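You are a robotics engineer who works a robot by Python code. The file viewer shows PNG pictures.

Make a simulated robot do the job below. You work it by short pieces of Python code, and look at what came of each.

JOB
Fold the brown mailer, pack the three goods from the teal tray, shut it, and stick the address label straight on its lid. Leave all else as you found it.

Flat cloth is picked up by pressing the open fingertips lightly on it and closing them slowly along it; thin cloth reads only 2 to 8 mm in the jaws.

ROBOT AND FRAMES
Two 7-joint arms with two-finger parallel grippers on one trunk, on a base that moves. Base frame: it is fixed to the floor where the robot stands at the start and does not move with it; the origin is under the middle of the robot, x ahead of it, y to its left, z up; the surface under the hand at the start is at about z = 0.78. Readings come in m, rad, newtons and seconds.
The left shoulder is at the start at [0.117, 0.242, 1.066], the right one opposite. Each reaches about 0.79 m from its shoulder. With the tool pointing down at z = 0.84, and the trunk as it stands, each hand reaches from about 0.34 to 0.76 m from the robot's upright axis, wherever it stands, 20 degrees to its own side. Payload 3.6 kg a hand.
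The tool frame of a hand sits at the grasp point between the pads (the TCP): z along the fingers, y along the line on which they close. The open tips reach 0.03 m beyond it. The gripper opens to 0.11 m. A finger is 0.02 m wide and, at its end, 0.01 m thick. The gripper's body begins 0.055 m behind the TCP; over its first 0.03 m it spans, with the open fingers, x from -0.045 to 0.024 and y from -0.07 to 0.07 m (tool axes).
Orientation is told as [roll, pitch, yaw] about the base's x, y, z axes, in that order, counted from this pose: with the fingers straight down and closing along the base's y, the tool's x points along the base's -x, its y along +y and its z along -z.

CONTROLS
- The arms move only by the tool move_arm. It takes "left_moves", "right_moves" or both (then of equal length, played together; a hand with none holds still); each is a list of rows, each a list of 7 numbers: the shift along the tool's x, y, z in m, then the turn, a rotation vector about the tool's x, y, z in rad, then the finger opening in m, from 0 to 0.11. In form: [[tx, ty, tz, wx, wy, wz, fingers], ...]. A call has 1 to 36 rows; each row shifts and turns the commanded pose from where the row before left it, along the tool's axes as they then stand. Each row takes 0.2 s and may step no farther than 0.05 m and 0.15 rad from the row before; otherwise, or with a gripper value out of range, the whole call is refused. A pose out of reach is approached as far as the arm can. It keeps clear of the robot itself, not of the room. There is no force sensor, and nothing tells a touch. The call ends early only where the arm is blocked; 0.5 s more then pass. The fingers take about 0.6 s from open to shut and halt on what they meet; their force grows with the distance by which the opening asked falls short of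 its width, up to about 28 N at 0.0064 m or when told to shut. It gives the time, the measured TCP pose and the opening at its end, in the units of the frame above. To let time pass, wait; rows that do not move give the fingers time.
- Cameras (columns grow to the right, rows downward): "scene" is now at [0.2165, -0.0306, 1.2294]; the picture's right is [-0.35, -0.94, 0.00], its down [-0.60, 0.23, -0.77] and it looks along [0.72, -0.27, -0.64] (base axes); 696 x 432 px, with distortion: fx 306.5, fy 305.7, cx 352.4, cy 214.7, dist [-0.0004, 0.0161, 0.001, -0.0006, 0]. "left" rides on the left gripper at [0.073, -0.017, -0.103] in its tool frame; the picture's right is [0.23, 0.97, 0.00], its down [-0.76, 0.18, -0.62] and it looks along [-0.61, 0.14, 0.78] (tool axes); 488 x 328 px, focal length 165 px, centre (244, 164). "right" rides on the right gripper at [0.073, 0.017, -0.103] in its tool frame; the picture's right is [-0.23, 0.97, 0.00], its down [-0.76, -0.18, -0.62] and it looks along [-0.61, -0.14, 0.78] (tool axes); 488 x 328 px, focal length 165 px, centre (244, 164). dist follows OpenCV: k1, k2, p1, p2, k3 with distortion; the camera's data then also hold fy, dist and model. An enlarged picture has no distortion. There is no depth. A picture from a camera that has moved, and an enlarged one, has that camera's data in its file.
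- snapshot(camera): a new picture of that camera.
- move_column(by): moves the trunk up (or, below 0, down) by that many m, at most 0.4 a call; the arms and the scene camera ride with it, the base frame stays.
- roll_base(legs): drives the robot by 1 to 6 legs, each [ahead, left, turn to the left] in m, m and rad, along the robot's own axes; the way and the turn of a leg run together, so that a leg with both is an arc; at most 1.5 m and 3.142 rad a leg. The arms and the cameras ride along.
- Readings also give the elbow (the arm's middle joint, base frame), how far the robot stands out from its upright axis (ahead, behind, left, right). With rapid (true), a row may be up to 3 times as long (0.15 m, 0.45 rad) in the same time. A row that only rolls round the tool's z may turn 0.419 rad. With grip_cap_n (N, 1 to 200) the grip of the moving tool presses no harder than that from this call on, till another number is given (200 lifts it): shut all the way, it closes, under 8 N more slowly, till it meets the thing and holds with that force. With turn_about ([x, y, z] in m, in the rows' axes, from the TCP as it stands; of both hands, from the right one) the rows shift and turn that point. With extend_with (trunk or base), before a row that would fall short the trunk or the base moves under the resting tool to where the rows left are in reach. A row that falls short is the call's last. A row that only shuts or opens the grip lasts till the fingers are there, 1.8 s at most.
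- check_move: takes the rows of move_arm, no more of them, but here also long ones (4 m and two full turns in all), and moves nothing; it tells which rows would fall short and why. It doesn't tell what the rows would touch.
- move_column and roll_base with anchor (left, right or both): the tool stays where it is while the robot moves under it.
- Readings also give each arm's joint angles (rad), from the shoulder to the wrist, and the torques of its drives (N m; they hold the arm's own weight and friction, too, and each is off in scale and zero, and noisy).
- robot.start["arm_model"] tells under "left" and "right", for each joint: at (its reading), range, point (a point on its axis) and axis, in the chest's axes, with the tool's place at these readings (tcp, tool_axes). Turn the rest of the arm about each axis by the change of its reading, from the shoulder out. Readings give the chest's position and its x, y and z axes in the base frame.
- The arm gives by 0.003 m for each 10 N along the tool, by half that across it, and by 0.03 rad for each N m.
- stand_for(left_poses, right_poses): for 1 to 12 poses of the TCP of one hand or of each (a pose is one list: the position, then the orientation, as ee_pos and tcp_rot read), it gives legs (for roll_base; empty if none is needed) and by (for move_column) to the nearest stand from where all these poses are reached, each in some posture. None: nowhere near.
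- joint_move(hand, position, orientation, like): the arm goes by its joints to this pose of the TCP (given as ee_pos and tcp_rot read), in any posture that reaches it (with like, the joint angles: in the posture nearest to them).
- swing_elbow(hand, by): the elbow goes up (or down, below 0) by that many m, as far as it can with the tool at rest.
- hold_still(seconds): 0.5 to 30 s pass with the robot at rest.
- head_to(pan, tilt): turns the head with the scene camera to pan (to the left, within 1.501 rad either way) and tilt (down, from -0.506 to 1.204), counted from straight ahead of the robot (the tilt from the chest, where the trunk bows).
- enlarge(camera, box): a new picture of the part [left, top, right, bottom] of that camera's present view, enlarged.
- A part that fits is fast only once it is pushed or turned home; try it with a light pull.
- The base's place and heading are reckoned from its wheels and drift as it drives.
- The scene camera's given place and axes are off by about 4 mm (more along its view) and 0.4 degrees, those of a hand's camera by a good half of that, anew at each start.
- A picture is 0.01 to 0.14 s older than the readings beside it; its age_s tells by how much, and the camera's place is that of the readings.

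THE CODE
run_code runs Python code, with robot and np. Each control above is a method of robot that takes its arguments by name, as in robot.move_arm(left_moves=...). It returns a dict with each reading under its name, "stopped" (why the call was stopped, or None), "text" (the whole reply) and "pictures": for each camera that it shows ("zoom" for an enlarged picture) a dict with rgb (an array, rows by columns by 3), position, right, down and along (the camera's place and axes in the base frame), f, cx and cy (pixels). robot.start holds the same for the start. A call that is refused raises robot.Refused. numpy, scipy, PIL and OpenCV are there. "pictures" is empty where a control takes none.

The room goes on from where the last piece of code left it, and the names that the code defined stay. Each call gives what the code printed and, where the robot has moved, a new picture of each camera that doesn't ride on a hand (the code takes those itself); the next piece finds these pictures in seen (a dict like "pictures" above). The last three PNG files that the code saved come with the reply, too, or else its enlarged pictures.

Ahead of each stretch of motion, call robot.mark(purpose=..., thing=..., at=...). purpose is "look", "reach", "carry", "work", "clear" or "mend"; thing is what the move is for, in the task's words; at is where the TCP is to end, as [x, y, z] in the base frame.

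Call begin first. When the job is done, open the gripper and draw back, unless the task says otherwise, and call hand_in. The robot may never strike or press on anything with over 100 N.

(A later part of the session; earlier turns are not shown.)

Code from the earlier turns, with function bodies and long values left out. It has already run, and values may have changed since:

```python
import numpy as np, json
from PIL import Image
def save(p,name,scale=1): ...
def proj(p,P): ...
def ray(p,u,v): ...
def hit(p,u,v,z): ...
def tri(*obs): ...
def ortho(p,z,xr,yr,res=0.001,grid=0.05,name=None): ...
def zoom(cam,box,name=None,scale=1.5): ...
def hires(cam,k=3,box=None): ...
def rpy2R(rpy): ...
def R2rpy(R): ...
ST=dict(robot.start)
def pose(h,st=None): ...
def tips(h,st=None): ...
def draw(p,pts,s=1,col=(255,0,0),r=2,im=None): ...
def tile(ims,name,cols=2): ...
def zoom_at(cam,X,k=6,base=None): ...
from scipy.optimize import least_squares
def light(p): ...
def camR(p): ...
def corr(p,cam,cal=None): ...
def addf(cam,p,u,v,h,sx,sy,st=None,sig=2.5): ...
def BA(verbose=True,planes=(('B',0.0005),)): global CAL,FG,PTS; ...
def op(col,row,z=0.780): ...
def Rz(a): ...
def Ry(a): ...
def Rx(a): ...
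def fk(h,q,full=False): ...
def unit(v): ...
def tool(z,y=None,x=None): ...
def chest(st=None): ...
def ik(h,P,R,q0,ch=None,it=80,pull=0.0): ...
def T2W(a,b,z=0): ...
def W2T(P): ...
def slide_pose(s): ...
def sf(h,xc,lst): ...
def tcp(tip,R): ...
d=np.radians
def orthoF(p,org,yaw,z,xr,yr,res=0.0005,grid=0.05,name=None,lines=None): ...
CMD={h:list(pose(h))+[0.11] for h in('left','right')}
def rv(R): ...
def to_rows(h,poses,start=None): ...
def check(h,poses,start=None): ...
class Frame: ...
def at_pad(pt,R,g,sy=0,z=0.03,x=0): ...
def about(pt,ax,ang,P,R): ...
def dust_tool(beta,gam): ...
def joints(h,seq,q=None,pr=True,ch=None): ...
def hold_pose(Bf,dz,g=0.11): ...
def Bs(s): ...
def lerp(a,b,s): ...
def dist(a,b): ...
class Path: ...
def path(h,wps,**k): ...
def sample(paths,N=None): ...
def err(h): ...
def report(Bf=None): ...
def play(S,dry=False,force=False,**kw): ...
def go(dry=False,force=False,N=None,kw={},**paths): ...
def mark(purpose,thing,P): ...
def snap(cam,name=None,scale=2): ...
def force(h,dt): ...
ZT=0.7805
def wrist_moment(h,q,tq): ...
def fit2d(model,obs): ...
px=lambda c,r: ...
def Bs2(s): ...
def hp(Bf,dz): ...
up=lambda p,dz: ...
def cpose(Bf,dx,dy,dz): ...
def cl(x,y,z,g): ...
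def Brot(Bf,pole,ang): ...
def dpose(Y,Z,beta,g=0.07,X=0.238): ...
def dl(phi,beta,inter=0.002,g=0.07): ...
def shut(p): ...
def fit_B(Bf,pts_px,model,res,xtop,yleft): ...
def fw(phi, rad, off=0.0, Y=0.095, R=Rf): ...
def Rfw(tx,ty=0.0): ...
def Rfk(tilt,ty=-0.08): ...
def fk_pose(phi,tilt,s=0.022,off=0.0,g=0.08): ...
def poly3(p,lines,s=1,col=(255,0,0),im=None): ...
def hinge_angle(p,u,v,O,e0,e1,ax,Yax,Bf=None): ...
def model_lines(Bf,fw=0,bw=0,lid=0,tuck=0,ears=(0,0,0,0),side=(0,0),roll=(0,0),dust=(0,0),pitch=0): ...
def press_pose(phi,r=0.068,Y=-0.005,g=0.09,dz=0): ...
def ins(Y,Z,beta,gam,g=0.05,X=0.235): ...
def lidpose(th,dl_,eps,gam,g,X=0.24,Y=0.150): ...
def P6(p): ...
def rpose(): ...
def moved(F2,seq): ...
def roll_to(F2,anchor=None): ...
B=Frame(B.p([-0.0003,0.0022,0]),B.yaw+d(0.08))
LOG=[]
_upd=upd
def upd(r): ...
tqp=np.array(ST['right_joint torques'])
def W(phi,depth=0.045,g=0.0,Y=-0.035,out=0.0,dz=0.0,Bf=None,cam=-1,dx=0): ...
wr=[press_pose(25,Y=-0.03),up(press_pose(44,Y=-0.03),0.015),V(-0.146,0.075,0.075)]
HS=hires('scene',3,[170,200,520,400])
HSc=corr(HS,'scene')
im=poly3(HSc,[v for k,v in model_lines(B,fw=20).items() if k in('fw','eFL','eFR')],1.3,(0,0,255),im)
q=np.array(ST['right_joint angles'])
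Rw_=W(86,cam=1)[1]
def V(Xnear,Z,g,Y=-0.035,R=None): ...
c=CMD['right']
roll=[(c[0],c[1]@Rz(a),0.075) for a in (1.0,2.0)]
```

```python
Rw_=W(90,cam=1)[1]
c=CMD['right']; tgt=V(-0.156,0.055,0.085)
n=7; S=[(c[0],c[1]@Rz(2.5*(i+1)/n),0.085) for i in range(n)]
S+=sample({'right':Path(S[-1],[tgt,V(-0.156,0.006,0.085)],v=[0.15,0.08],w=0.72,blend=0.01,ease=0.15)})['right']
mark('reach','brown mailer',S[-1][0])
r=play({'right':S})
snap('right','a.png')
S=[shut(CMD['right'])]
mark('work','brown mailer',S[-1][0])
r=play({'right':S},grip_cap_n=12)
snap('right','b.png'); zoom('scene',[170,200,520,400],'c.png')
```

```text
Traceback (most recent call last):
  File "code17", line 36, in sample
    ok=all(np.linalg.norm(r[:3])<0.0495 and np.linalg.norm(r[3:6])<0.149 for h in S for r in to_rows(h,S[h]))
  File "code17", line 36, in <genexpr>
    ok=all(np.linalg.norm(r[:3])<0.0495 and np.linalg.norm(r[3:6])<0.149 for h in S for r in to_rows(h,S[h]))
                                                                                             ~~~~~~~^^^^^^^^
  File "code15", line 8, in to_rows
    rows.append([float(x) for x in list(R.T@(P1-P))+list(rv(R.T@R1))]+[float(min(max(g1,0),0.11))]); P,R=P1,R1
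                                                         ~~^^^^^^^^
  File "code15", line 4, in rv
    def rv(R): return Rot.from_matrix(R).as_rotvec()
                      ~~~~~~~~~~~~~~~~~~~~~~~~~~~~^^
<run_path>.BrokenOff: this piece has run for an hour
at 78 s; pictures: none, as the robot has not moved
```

```python
def sample(paths,N=None):
    N=N or max(1,int(np.ceil(max(p.T for p in paths.values())/0.2)))
    for k in range(60):
        S={h:[p.at((i+1)/N) for i in range(N)] for h,p in paths.items()}
        if all(np.linalg.norm(r[:3])<0.0495 and np.linalg.norm(r[3:6])<0.149 for h in S for r in to_rows(h,S[h],paths[h].D[0])): return S
        N+=1
    raise RuntimeError('sampling')
Rw_=W(90,cam=1)[1]
c=CMD['right']; tgt=V(-0.156,0.055,0.085)
n=7; S=[(c[0],c[1]@Rz(2.7*(i+1)/n),0.085) for i in range(n)]
S+=sample({'right':Path(S[-1],[tgt,V(-0.156,0.006,0.085)],v=[0.15,0.08],w=0.72,blend=0.01,ease=0.15)})['right']
mark('reach','brown mailer',S[-1][0])
r=play({'right':S})
snap('right','a.png')
if r and not r['stopped']:
    S=[shut(CMD['right'])]
    mark('work','brown mailer',S[-1][0])
    r=play({'right':S},grip_cap_n=12)
snap('right','b.png'); zoom('scene',[170,200,520,400],'c.png')
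```

```text
14 rows, t= 81.5
left tcp [270.9 194.7  62.4] err mm [-1.4  1.3  2. ] mrad [-4. -2.  2.] g 0.0504 q [ 0.94  0.44 -0.32  0.87  1.83 -1.57  0.71] elb [-0.05  0.37  0.2 ]
right tcp [-103.9   -4.3   35.1] err mm [-0.5 -0.2 -0.9] mrad [-1.  1.  3.] g 0.0854 q [ 1.42  0.23 -1.83  2.01 -2.51  1.7  -0.26] elb [-0.11 -0.29  0.28]
1 rows, t= 86.6
left tcp [270.6 195.4  62.3] err mm [-1.8  2.1  1.9] mrad [-4. -2.  2.] g 0.0504 q [ 0.94  0.44 -0.32  0.87  1.83 -1.57  0.71] elb [-0.05  0.37  0.2 ]
right tcp [-105.8   -3.2   40.7] err mm [-2.4  0.8  4.7] mrad [  1. -13.   3.] g 0.0554 q [ 1.42  0.23 -1.83  2.02 -2.52  1.7  -0.25] elb [-0.11 -0.29  0.28]
at 88 s; pictures: scene, a.png, b.png, c.png
```

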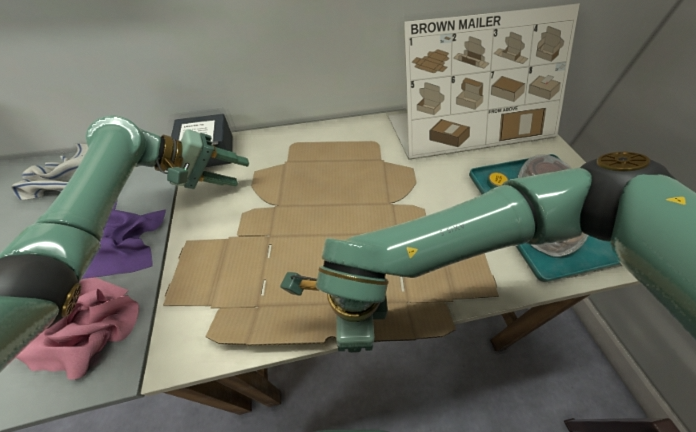

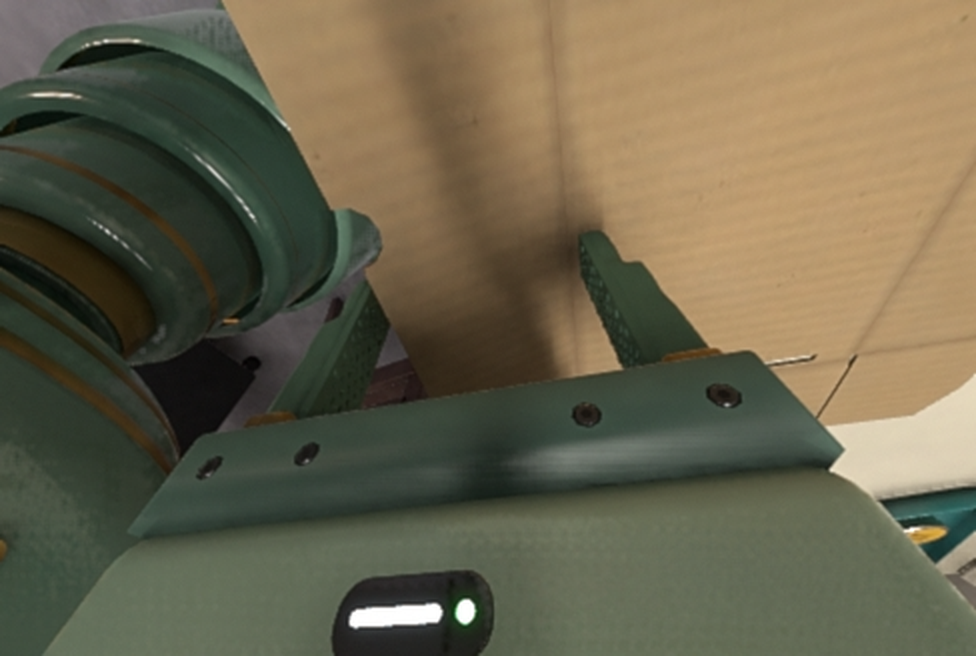

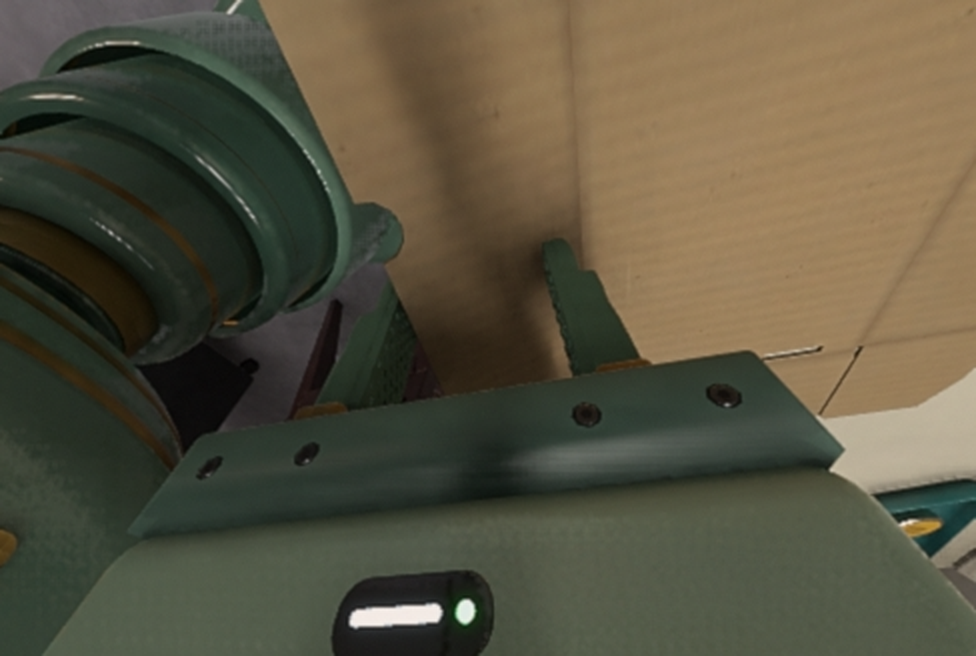

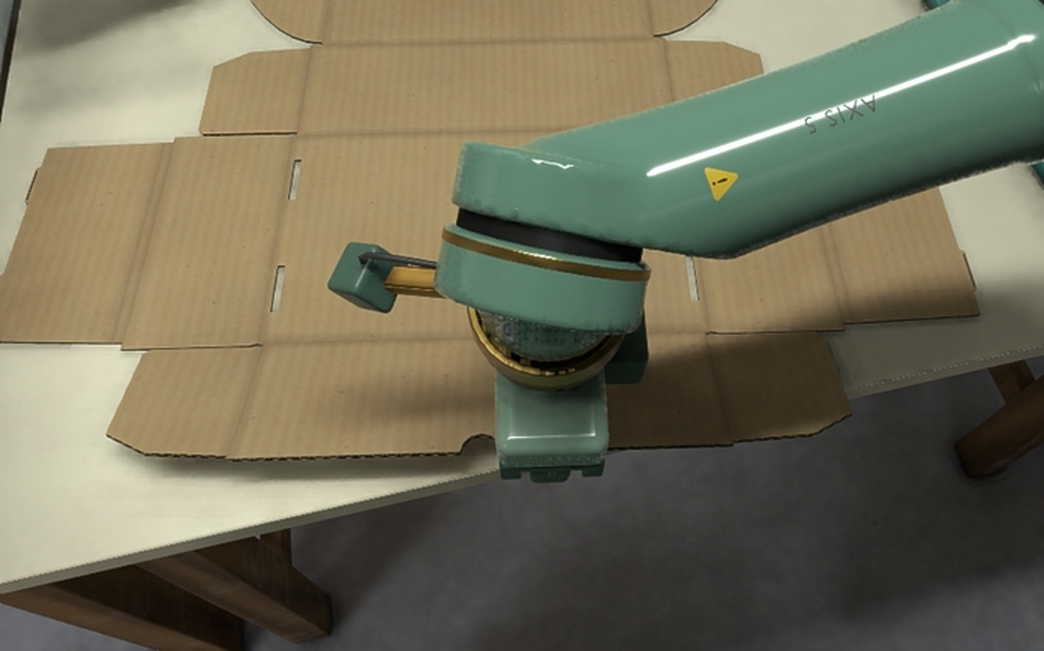

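```python
def T_(X,Ztip,g=0.0,Y=-0.035): return B.pose(at_pad([X,Y,Ztip],Rw_,g),Rw_,g)
wr=[T_(-0.116,0.022),T_(-0.111,0.038),T_(-0.094,0.051),T_(-0.070,0.056)]
mark('work','brown mailer',wr[-1][0])
r=go(right=path('right',wr,v=0.05,blend=0.008))
report(B)
snap('right','b.png')
HS=hires('scene',3,[130,100,540,380]); HSc=corr(HS,'scene')
Image.fromarray(poly3(HSc,model_lines(B,fw=90).values(),1.1)).save('a.png')
```

```text
11 rows, t= 91.1
left tcp [271.1 195.4  61.9] err mm [-1.3  2.   1.5] mrad [-4. -2.  2.] g 0.0504 q [ 0.94  0.44 -0.32  0.87  1.83 -1.57  0.71] elb [-0.05  0.37  0.2 ]
right tcp [-62.3 -11.5  87. ] err mm [-1.6  0.6  1. ] mrad [ 1. -2. -1.] g 0.011 q [ 1.48  0.26 -1.69  1.96 -2.44  1.81 -0.08] elb [-0.1  -0.29  0.3 ]
left tcp [217.8 230.2  61.9] err mm [-1.6  1.8  1.5] mrad [-4. -3.  2.] g 0.0504 q [ 0.94  0.44 -0.32  0.87  1.83 -1.57  0.71] elb [-0.13  0.34  0.2 ]
right tcp [-71.7 -34.7  87. ] err mm [-1.7  0.3  1. ] mrad [ 2. -2. -1.] g 0.011 q [ 1.48  0.26 -1.69  1.96 -2.44  1.81 -0.08] elb [-0.06 -0.32  0.3 ]
at 91 s; pictures: scene, b.png, a.png
```

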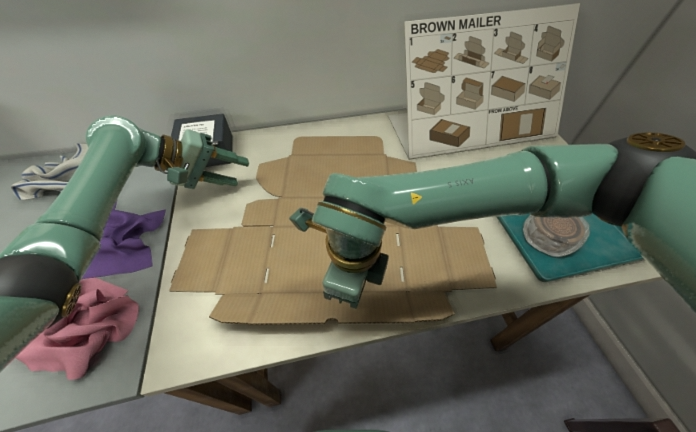

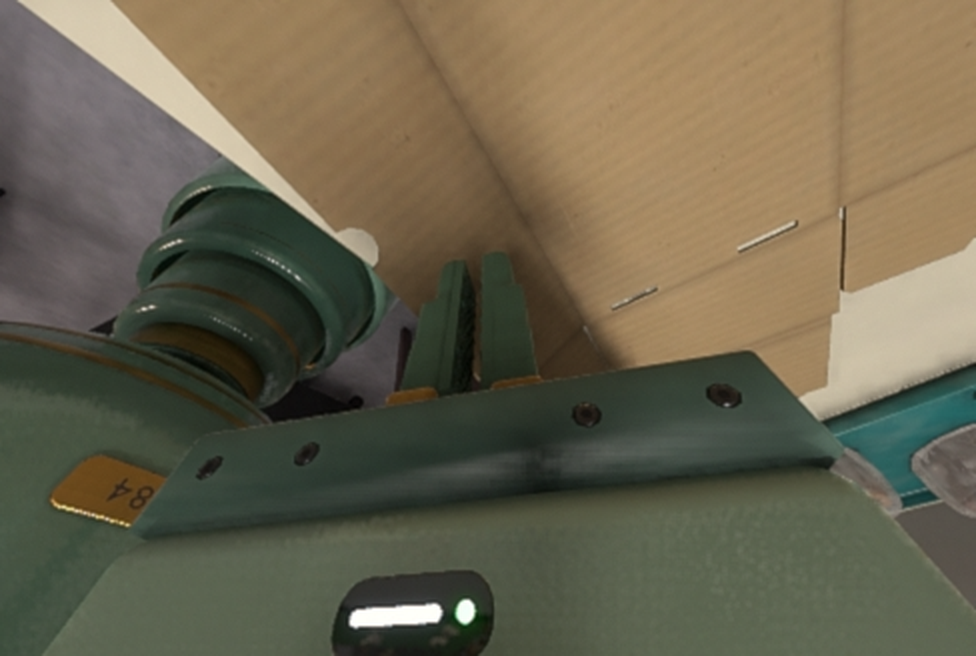

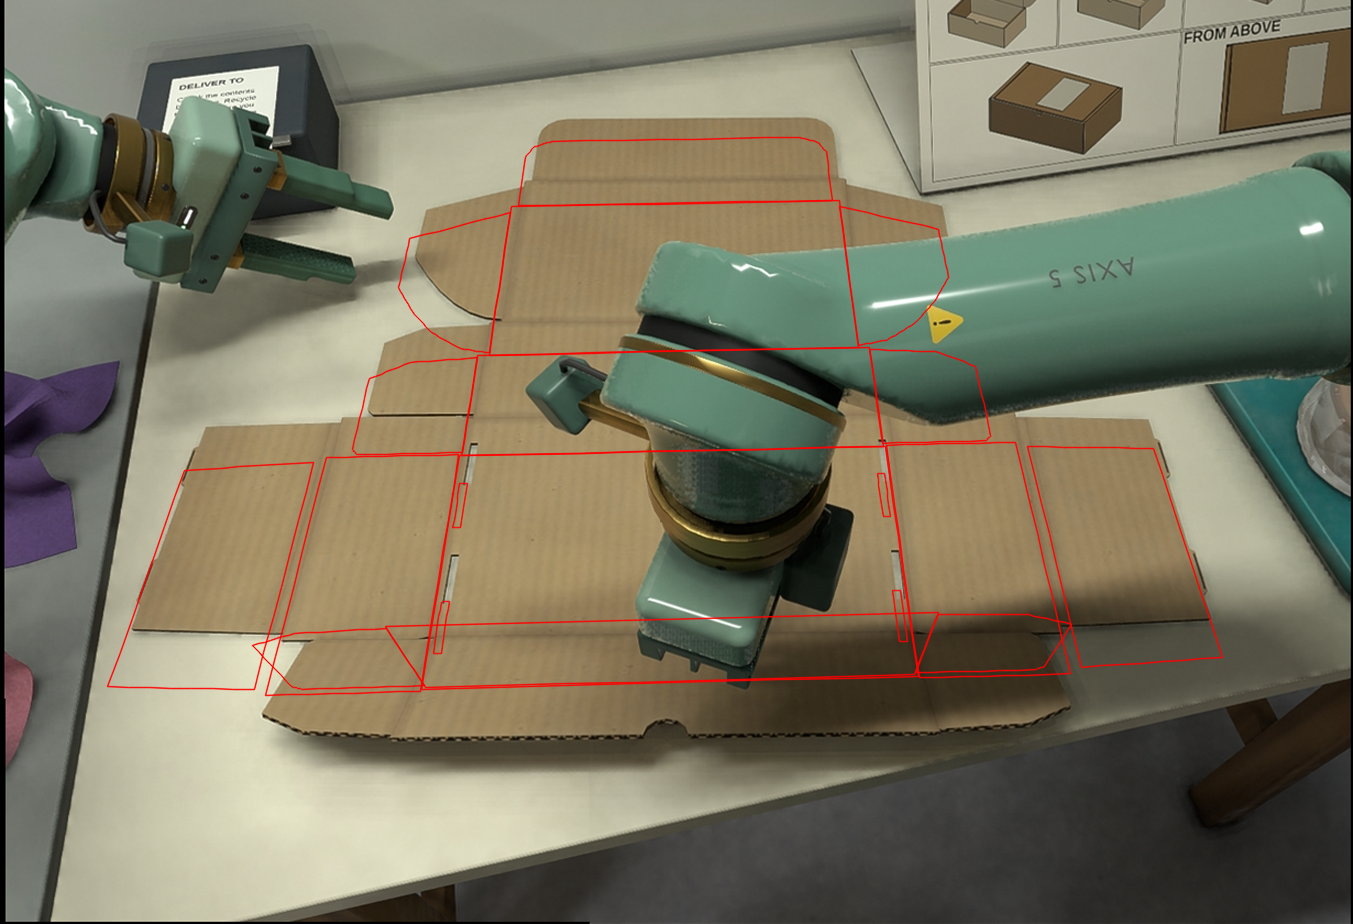

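```python
def fit_model(obs,B0_,free,**fixed):
    """obs: (picture, panel, vertex, u, v); fits blank x,y,yaw and the free angles"""
    names=list(free)
    def build(x):
        kw={k:(list(v) if isinstance(v,(tuple,list)) else v) for k,v in fixed.items()}
        for n_,v in zip(names,x[3:]):
            if ':' in n_:
                k,i=n_.split(':'); kw.setdefault(k,[0,0,0,0][:4 if k=='ears' else 2]); kw[k][int(i)]=v
            else: kw[n_]=v
        return Frame(B0_.p([x[0]/1000,x[1]/1000,0]),B0_.yaw+d(x[2])),kw
    def res(x):
        Bf,kw=build(x); M=model_lines(Bf,**kw)
        r=[(proj(p,M[k][i])-[u,v])/p['f']*np.linalg.norm(M[k][i]-p['position'])*1000 for p,k,i,u,v in obs]
        return np.concatenate(r+[np.array(x[:3])*0.01])
    s=least_squares(res,[0,0,0]+[free[n_] for n_ in names],loss='soft_l1',f_scale=2)
    Bf,kw=build(s.x); print('shift mm/deg',np.round(s.x[:3],1),{n_:round(v,1) for n_,v in zip(names,s.x[3:])},'res mm',np.round(s.fun[:-3],1).tolist())
    return Bf,kw
def ob(p,s,*L): return [(p,k,i,(u+0.5)/s-0.5,(v+0.5)/s-0.5) for k,i,u,v in L]
Bn,kw=fit_model(ob(HSc,1.1,('inL',1,133,629),('inL',2,206,427),('inR',1,1210,619),('inR',2,1148,419),('lid',1,526,181),('lid',2,845,179),('dL',5,426,210),('eFL',3,263,714),('eFR',3,1070,706)),B,{'fw':30})
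print('sheet corner',Bn.inv(hit(HSc,922/1.1,192/1.1,ZT)), 'table edge',Bn.inv(hit(HSc,700/1.1,790/1.1,ZT)))
print(ST['right_gripper_width'])
```

```text
shift mm/deg [27.3 -2.7 -1. ] {'fw': np.float64(30.4)} res mm [-1.7, 0.2, -0.6, -0.4, 1.5, 0.0, 1.0, 0.1, -0.8, -1.1, 0.6, -0.9, -0.2, -0.6, -0.1, 0.1, 0.4, -0.0]
sheet corner [ 0.28613823 -0.18353719  0.        ] table edge [-0.15700903 -0.01537964  0.        ]
0.011
at 91 s; pictures: none, as the robot has not moved
```

```python
B=Bn; Rw_=W(90,cam=1)[1]
def T_(X,Ztip,g=0.0,Y=-0.035): return (at_pad(B.p([X,Y,Ztip]),Rw_,g),Rw_,g)
wr=[T_(-0.112,0.052,0.082),T_(-0.112,0.007,0.082)]
mark('mend','brown mailer',wr[-1][0])
r=go(right=path('right',wr,v=[0.08,0.08],blend=0.004),kw=dict(grip_cap_n=200))
c=CMD['right']
S=[(c[0],c[1],0.052)]
S+=sample({'right':Path(shut(c),[T_(-0.112,0.025),T_(-0.110,0.046)],v=0.05,blend=0.005)})['right']
mark('work','brown mailer',S[-1][0])
r=play({'right':S})
snap('right','b.png')
HS=hires('scene',3,[130,100,540,380]); HSc=corr(HS,'scene')
Bx=Frame(B.p([-0.0355,0,0]),B.yaw)
Image.fromarray(poly3(HSc,model_lines(Bx,fw=90).values(),1.1)).save('a.png')
```

```text
7 rows, t= 93.2
left tcp [272.6 194.   63.4] err mm [0.2 0.6 3. ] mrad [-4. -2.  2.] g 0.0504 q [ 0.94  0.44 -0.32  0.87  1.83 -1.57  0.71] elb [-0.05  0.37  0.2 ]
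right tcp [-76.9 -10.6  37.7] err mm [-1.  -0.6  0.7] mrad [1. 1. 3.] g 0.0823 q [ 1.42  0.25 -1.8   1.93 -2.48  1.68 -0.34] elb [-0.11 -0.29  0.29]
7 rows, t= 95.1
left tcp [272.4 193.8  63.6] err mm [0.  0.4 3.2] mrad [-4. -2.  2.] g 0.0504 q [ 0.94  0.44 -0.32  0.87  1.83 -1.57  0.71] elb [-0.05  0.37  0.2 ]
right tcp [-73.8 -11.7  77.5] err mm [ 0.2 -1.3  1.5] mrad [ 4. -6.  4.] g 0.0028 q [ 1.5   0.26 -1.75  1.99 -2.42  1.74 -0.34] elb [-0.11 -0.3   0.31]
at 95 s; pictures: scene, b.png, a.png
```

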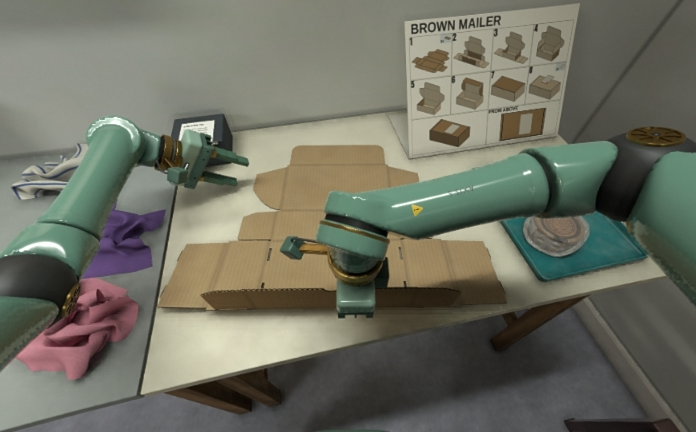

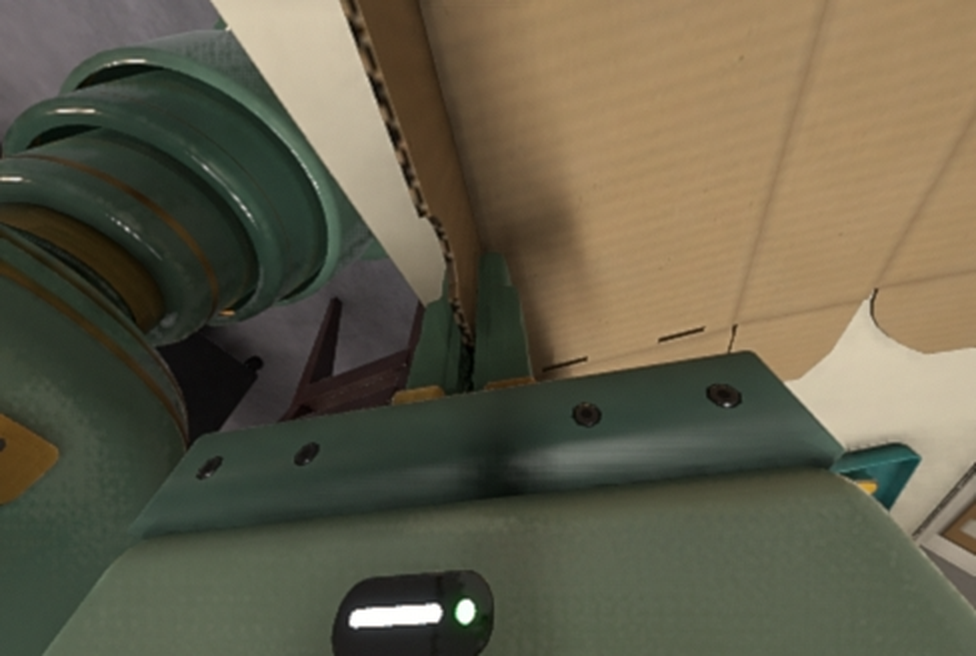

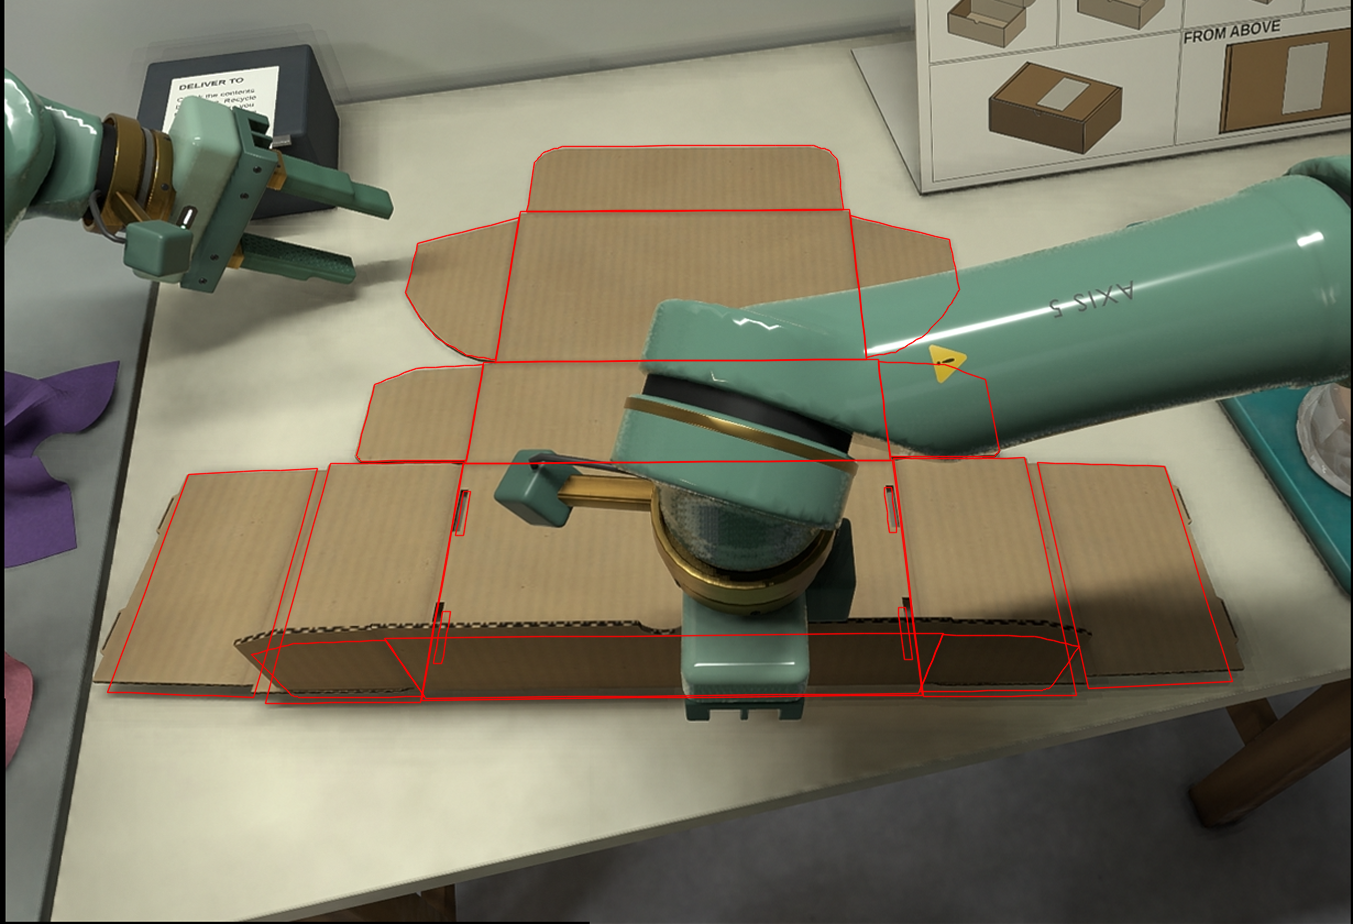

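```python
Bn,kw=fit_model(ob(HSc,1.1,('inL',1,94,680),('inL',2,187,473),('inR',1,1242,668),('inR',2,1166,465),('lid',1,520,212),('lid',2,850,210),('dL',5,418,243),('dR',5,949,240),('eFL',3,235,641),('eFR',3,1091,631)),Bx,{'fw':85,'pitch':4})
B=Bn; report(B)
M=model_lines(B,**kw); print(np.round([B.inv(x) for x in M['fw'][:4]],4))
```

```text
shift mm/deg [ 3.4 -0.2  0.1] {'fw': np.float64(90.0), 'pitch': np.float64(1.5)} res mm [8.2, 2.2, 1.7, -2.7, -5.8, 1.9, -2.2, -3.1, 1.0, 1.5, -1.5, 1.4, 1.4, 1.0, -1.3, 0.5, 9.1, 0.3, -6.5, 1.0]
left tcp [220.4 234.8  63.6] err mm [-0.1  0.4  3.2] mrad [-4. -3.  2.] g 0.0504 q [ 0.94  0.44 -0.32  0.87  1.83 -1.57  0.71] elb [-0.13  0.34  0.2 ]
right tcp [-77.5 -35.9  77.5] err mm [ 0.4 -1.2  1.5] mrad [ 5. -5.  4.] g 0.0028 q [ 1.5   0.26 -1.75  1.99 -2.42  1.74 -0.34] elb [-0.05 -0.32  0.31]
[[-0.0729  0.1325  0.0053]
 [-0.0709  0.1325  0.0857]
 [-0.0709 -0.1325  0.0857]
 [-0.0729 -0.1325  0.0053]]
at 95 s; pictures: none, as the robot has not moved
```

```python
Bn,kw=fit_model(ob(HSc,1.1,('inL',1,94,680),('inL',2,187,473),('inR',1,1242,668),('inR',2,1166,465),('lid',1,520,212),('lid',2,850,210),('dL',5,418,243),('dR',5,949,240),('eFL',3,235,641),('eFR',3,1091,631)),Bx,{'fw':85,'pitch':4,'bw':4})
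B=Bn; report(B)
M=model_lines(B,**kw); print(np.round([B.inv(x) for x in M['fw'][:4]],4))
```

```text
shift mm/deg [-0.5 -0.2  0. ] {'fw': np.float64(82.6), 'pitch': np.float64(6.6), 'bw': np.float64(6.5)} res mm [-0.6, -0.5, 0.4, 0.3, 1.2, -0.2, -0.8, 0.1, -0.1, -0.0, -0.4, -0.0, -0.2, 0.2, 0.3, -0.1, 1.5, -0.1, -1.0, 0.8]
left tcp [224.1 235.   63.6] err mm [-0.1  0.4  3.2] mrad [-4. -3.  2.] g 0.0504 q [ 0.94  0.44 -0.32  0.87  1.83 -1.57  0.71] elb [-0.12  0.34  0.2 ]
right tcp [-73.6 -35.9  77.5] err mm [ 0.4 -1.2  1.5] mrad [ 5. -5.  4.] g 0.0028 q [ 1.5   0.26 -1.75  1.99 -2.42  1.74 -0.34] elb [-0.05 -0.32  0.31]
[[-0.0719  0.1325  0.0185]
 [-0.0731  0.1325  0.099 ]
 [-0.0731 -0.1325  0.099 ]
 [-0.0719 -0.1325  0.0185]]
at 95 s; pictures: none, as the robot has not moved
```

```python
c=CMD['right']; R_lift0=c
tgt=(c[0]+B.R@[0.004,0,0.05],c[1],0.0)
mark('work','brown mailer',tgt[0])
r=go(right=path('right',[tgt],v=0.08))
HS=hires('scene',3,[130,100,540,380]); HSc=corr(HS,'scene')
save(HS,'a.png',1.1)
HL=hires('left',2,[60,0,400,200]); HLc=corr(HL,'left'); save(HL,'b.png',1.6)
```

```text
5 rows, t= 96.4
left tcp [272.5 193.9  63.4] err mm [0.1 0.5 3. ] mrad [-4. -2.  2.] g 0.0504 q [ 0.94  0.44 -0.32  0.87  1.83 -1.57  0.71] elb [-0.05  0.37  0.2 ]
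right tcp [-70.2 -10.7 126. ] err mm [-0.2  0.6 -0. ] mrad [ 5. -2. -1.] g 0.0028 q [ 1.6   0.26 -1.68  2.03 -2.32  1.8  -0.36] elb [-0.1  -0.3   0.35]
at 96 s; pictures: scene, a.png, b.png
```

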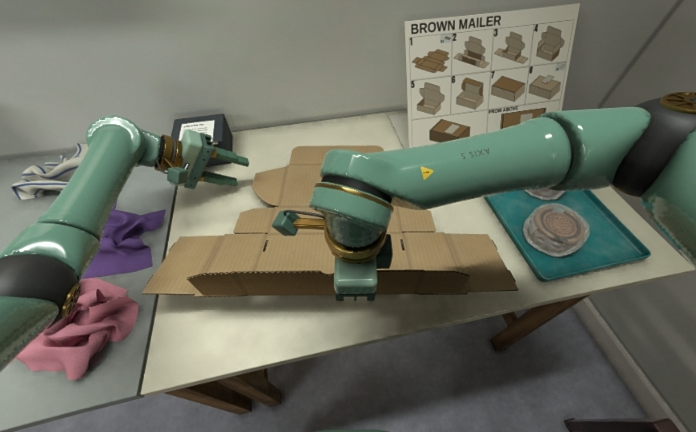

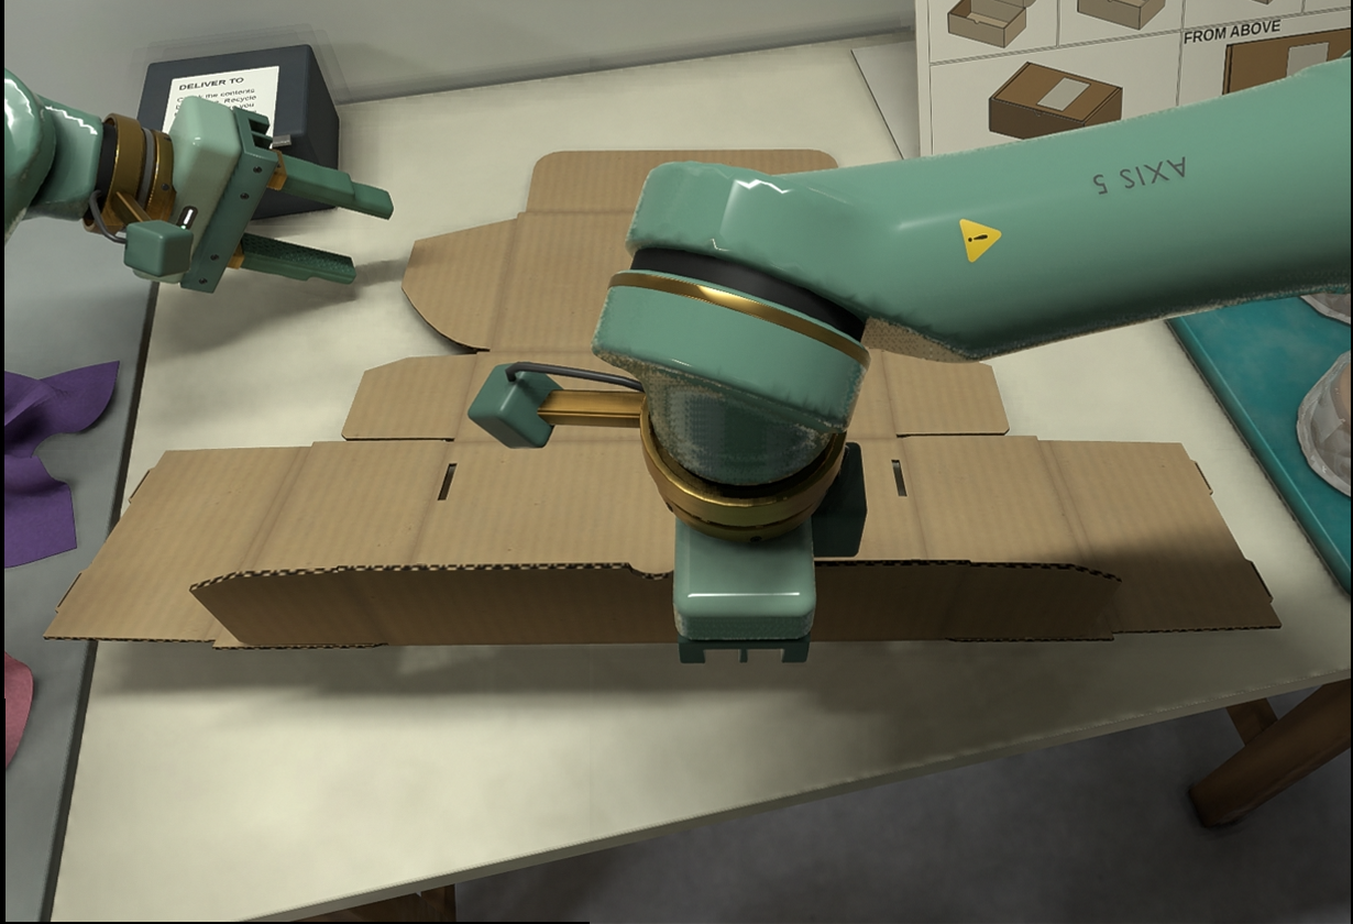

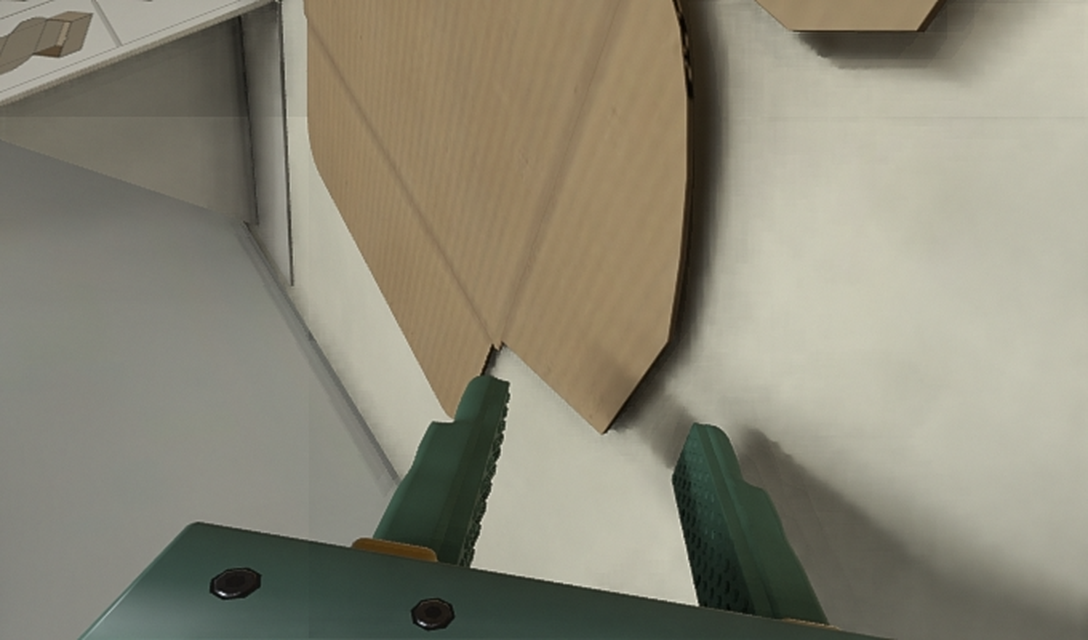

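```python
def T2(*L):
    X,e=tri(*[(p,(u+0.5)/s-0.5,(v+0.5)/s-0.5) for p,s,u,v in L]); print(np.round(B.inv(X)*1000,1),[x.tolist() for x in e]); return B.inv(X)
T2((HSc,1.1,402,286),(HLc,1.6,669,342));T2((HSc,1.1,414,241),(HLc,1.6,603,432));T2((HSc,1.1,364,369),(HLc,1.6,921,30));T2((HSc,1.1,408,357),(HLc,1.6,793,30));T2((HSc,1.1,518,213),(HLc,1.6,502,341))
print('inner wall corners if Y=.303:',hinge_angle(HSc,44/1.1,637/1.1,[0,0,0],[1,0,0],[0,0,1],[0,1,0],0.303),hinge_angle(HSc,165/1.1,451/1.1,[0,0,0],[1,0,0],[0,0,1],[0,1,0],0.303))
```

```text
[218.3 196.8  10.7] [[0.1, -0.7], [1.0, -0.5]]
[264.5 197.2   8.9] [[-0.0, -0.9], [1.1, -0.7]]
[135.6 203.4  21.2] [[-0.3, 0.4], [-1.6, 0.6]]
[148.1 178.1  17.9] [[-0.0, 0.0], [-0.0, 0.0]]
[294.  125.1   6.4] [[0.1, 0.7], [-0.6, 0.4]]
inner wall corners if Y=.303: (np.float64(133.3), np.float64(0.0942)) (np.float64(26.4), np.float64(0.0741))
at 96 s; pictures: none, as the robot has not moved
```

```python
c=CMD['right']; tgt=(c[0]+B.R@[0.010,0,0.04],c[1],0.0)
p1=ins(0.208,0.0105,52,22,X=0.226)
mark('reach','brown mailer',p1[0])
r=go(right=path('right',[tgt],v=0.08),left=path('left',[p1],v=0.04))
report(B)
HS=hires('scene',4,[170,110,340,260]); HSc=corr(HS,'scene'); save(HS,'a.png',1.5)
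HL=hires('left',2,[60,0,400,200]); HLc=corr(HL,'left'); save(HL,'b.png',1.6)
P,R=pose('left'); print('pad corner',B.inv(P+R@[0,0.025,0.03]))
```

```text
5 rows, t= 97.7
left tcp [268.2 176.3  49.9] err mm [0.8 1.2 1.2] mrad [-2. -2. -3.] g 0.0504 q [ 0.93  0.4  -0.31  0.83  1.83 -1.54  0.65] elb [-0.05  0.35  0.2 ]
right tcp [-60.7 -13.4 167.6] err mm [-0.5 -0.1  1.6] mrad [ 5. -0. -1.] g 0.0028 q [ 1.67  0.27 -1.61  2.02 -2.25  1.87 -0.42] elb [-0.1  -0.3   0.37]
left tcp [223.5 217.   49.9] err mm [0.6 1.4 1.2] mrad [-2. -3. -3.] g 0.0504 q [ 0.93  0.4  -0.31  0.83  1.83 -1.54  0.65] elb [-0.12  0.33  0.2 ]
right tcp [-60.5 -34.9 167.6] err mm [-0.4 -0.2  1.6] mrad [ 5.  1. -1.] g 0.0028 q [ 1.67  0.27 -1.61  2.02 -2.25  1.87 -0.42] elb [-0.04 -0.32  0.37]
pad corner [0.22666288 0.20931668 0.01175011]
at 98 s; pictures: scene, a.png, b.png
```

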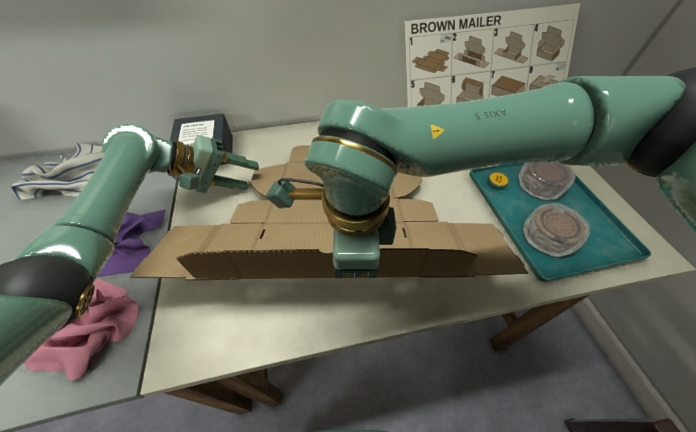

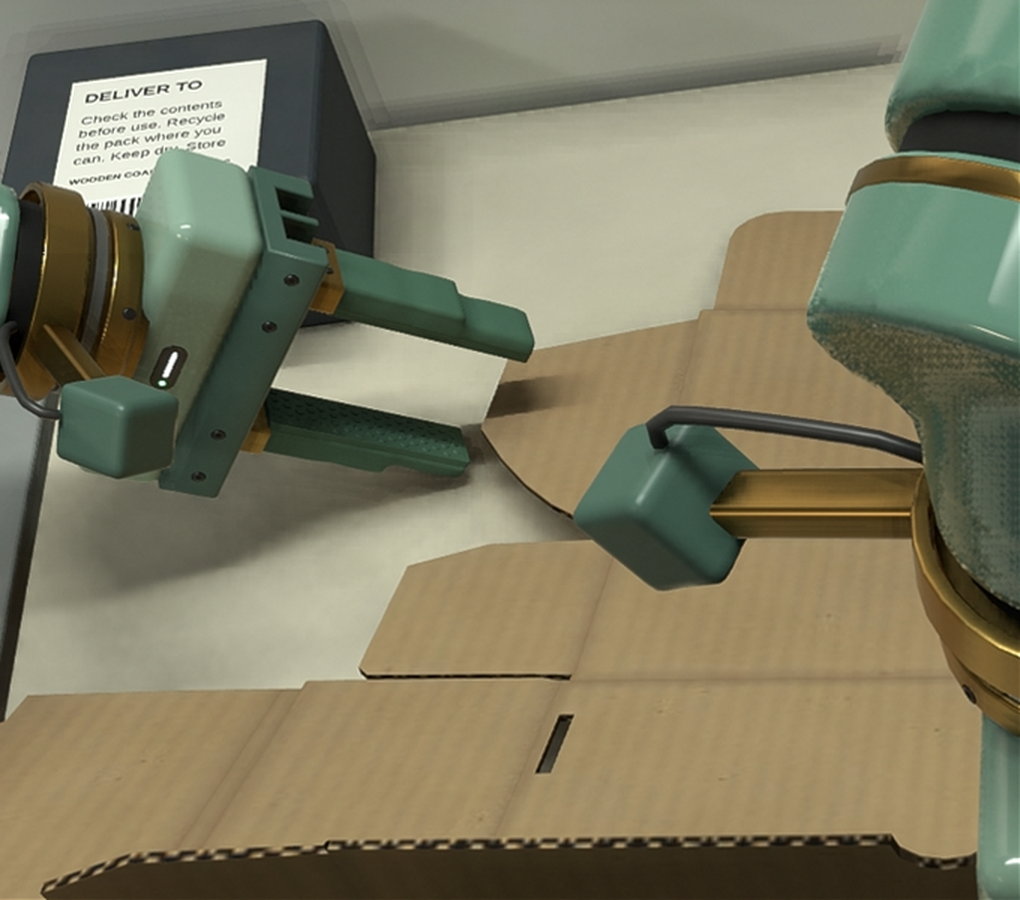

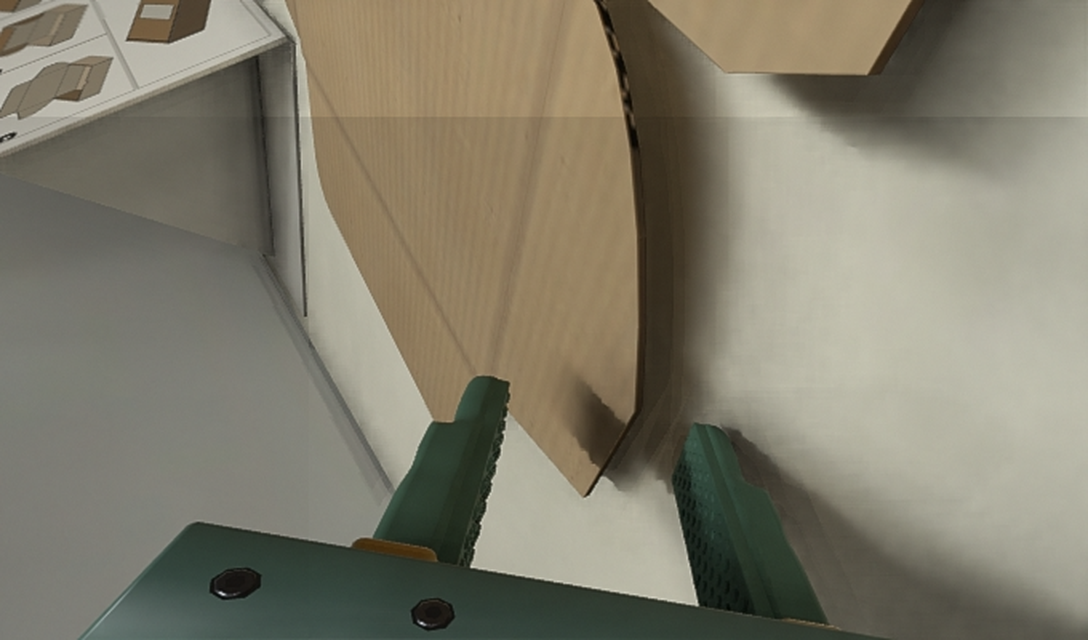

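```python
T2((HSc,1.5,483,429),(HLc,1.6,635,412));T2((HSc,1.5,407,565),(HLc,1.6,869,73));T2((HSc,1.5,492,546),(HLc,1.6,724,71));
print(hinge_angle(HLc,585/1.6,494/1.6,[0,0,0],[1,0,0],[0,0,1],[0,1,0],0.197))
print(hinge_angle(HSc,702/1.5,311/1.5,[0,0,0],[1,0,0],[0,0,1],[0,1,0],0.125))
```

```text
[221.6 196.5  25.3] [[0.0, -2.0], [2.2, -1.3]]
[139.9 202.7  42.4] [[0.3, -0.4], [1.3, -0.5]]
[152.4 176.6  38.3] [[0.6, -1.5], [3.1, -1.7]]
(np.float64(4.2), np.float64(0.2681))
(np.float64(1.9), np.float64(0.3004))
at 98 s; pictures: none, as the robot has not moved
```

```python
wl=[ins(0.186,0.012,54,20,0.05,X=0.236),ins(0.168,0.027,62,17,0.036,X=0.241),ins(0.152,0.043,68,14,0.012,X=0.245)]
print(check('left',wl))
mark('reach','brown mailer',wl[-1][0])
r=go(left=path('left',wl,v=0.06,blend=0.006))
report(B)
HS=hires('scene',4,[170,110,340,260]); HSc=corr(HS,'scene'); save(HS,'a.png',1.5)
snap('left','b.png')
```

```text
left hand would fall short: row 3 (row 3: the arm is stretched; short by 0.004 m and 0.052 rad; the last pose is in reach with the trunk moved by -0.1 m; with extend_with the robot looks for a place from which the rows are in reach)
6 rows, t= 99.5
left tcp [272.3 138.6  60.4] err mm [-2.8  4.7  0.6] mrad [44.  0. 19.] g 0.0126 q [ 1.18  0.24 -0.15  0.24  1.95 -1.67  0.24] elb [-0.    0.3   0.26]
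right tcp [-59.5 -14.2 167.2] err mm [ 0.7 -0.9  1.2] mrad [  8.  -4. -14.] g 0.0032 q [ 1.67  0.28 -1.61  2.02 -2.25  1.87 -0.41] elb [-0.1  -0.3   0.37]
left tcp [235.1 180.9  60.4] err mm [-3.7  4.1  0.6] mrad [43.  9. 19.] g 0.0126 q [ 1.18  0.24 -0.15  0.24  1.95 -1.67  0.24] elb [-0.07  0.29  0.26]
right tcp [-59.2 -35.5 167.2] err mm [ 0.9 -0.8  1.2] mrad [  9.  -2. -14.] g 0.0032 q [ 1.67  0.28 -1.61  2.02 -2.25  1.87 -0.41] elb [-0.04 -0.33  0.37]
at 100 s; pictures: scene, a.png, b.png
```

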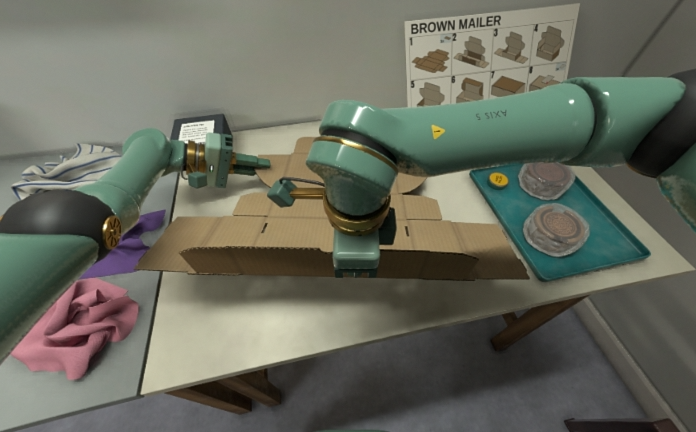

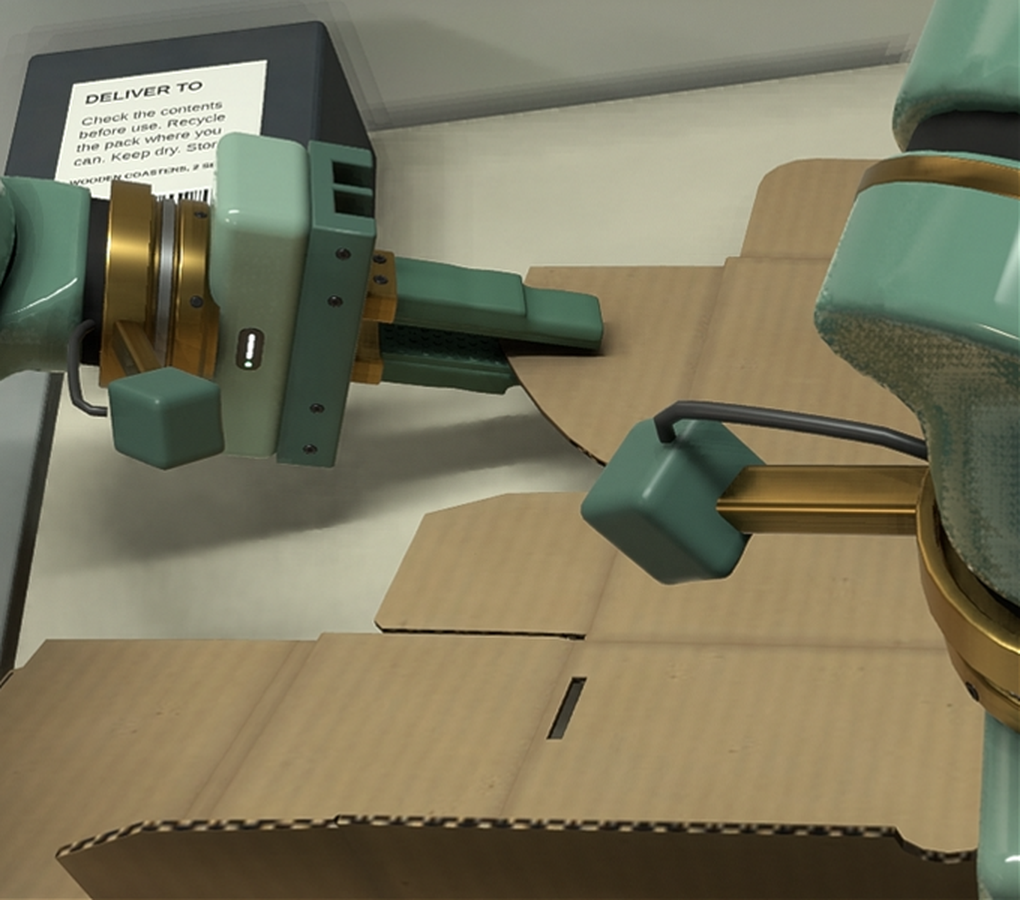

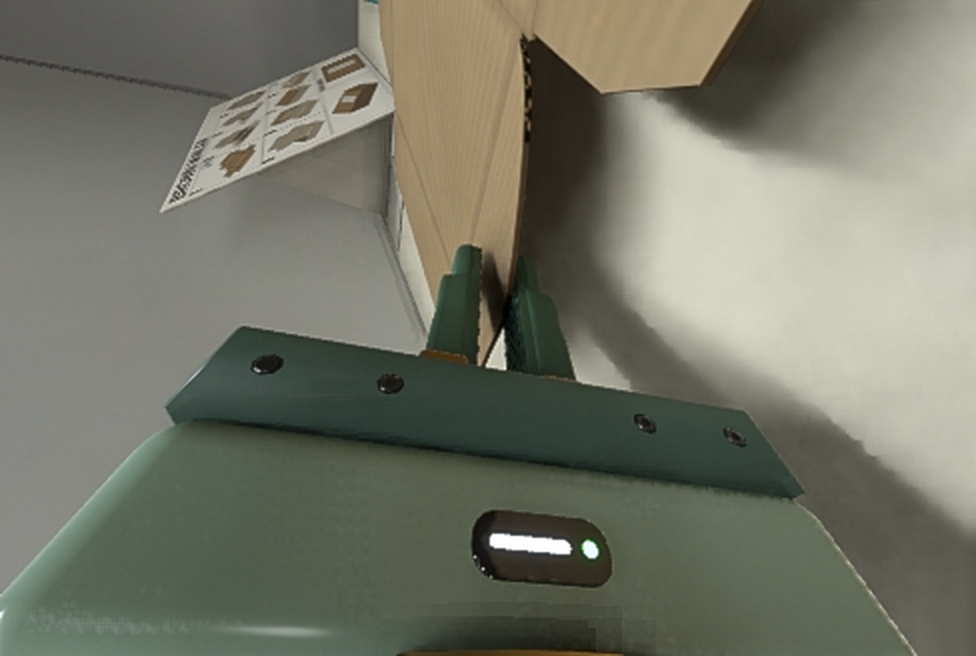

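```python
def Wp(phi,g=0.0,dz=0.0,dx=0.0,out=0.0,depth=0.0515): return W(phi,depth,g,Y=-0.035,cam=1,dz=dz,dx=dx,out=out)
l1=lidpose(17,-3,22,17,0.008,X=0.24,Y=0.155)
print(check('left',[l1]),check('right',[Wp(90),Wp(120),Wp(145)]))
mark('carry','brown mailer',Wp(90)[0])
r=go(right=path('right',[Wp(90,dz=-0.0005)],v=0.09),left=path('left',[l1],v=0.05))
HS=hires('scene',3,[130,100,540,380]); HSc=corr(HS,'scene')
Image.fromarray(poly3(HSc,model_lines(B,fw=90,bw=17,lid=-3,dust=(22,0)).values(),1.1)).save('a.png')
print(ST['right_joint torques'],ST['left_joint torques'])
```

```text
every row is in reach every row is in reach
8 rows, t= 101.6
left tcp [255.1 143.3  66.7] err mm [-2.1  3.2  1.5] mrad [42.  6. 16.] g 0.0101 q [ 0.81  0.29 -0.06  0.87  1.96 -1.54  0.14] elb [-0.07  0.33  0.17]
right tcp [-75.3  -9.6  58.8] err mm [-0.8  1.  -1.2] mrad [ 5. -3. -4.] g 0.0031 q [ 1.48  0.26 -1.78  1.97 -2.43  1.7  -0.33] elb [-0.11 -0.29  0.3 ]
[12.12, -0.42, 6.51, 2.83, 0.21, -0.05, -0.3] [17.14, 2.34, 2.14, 5.66, 1.19, 0.47, 0.04]
at 102 s; pictures: scene, a.png
```

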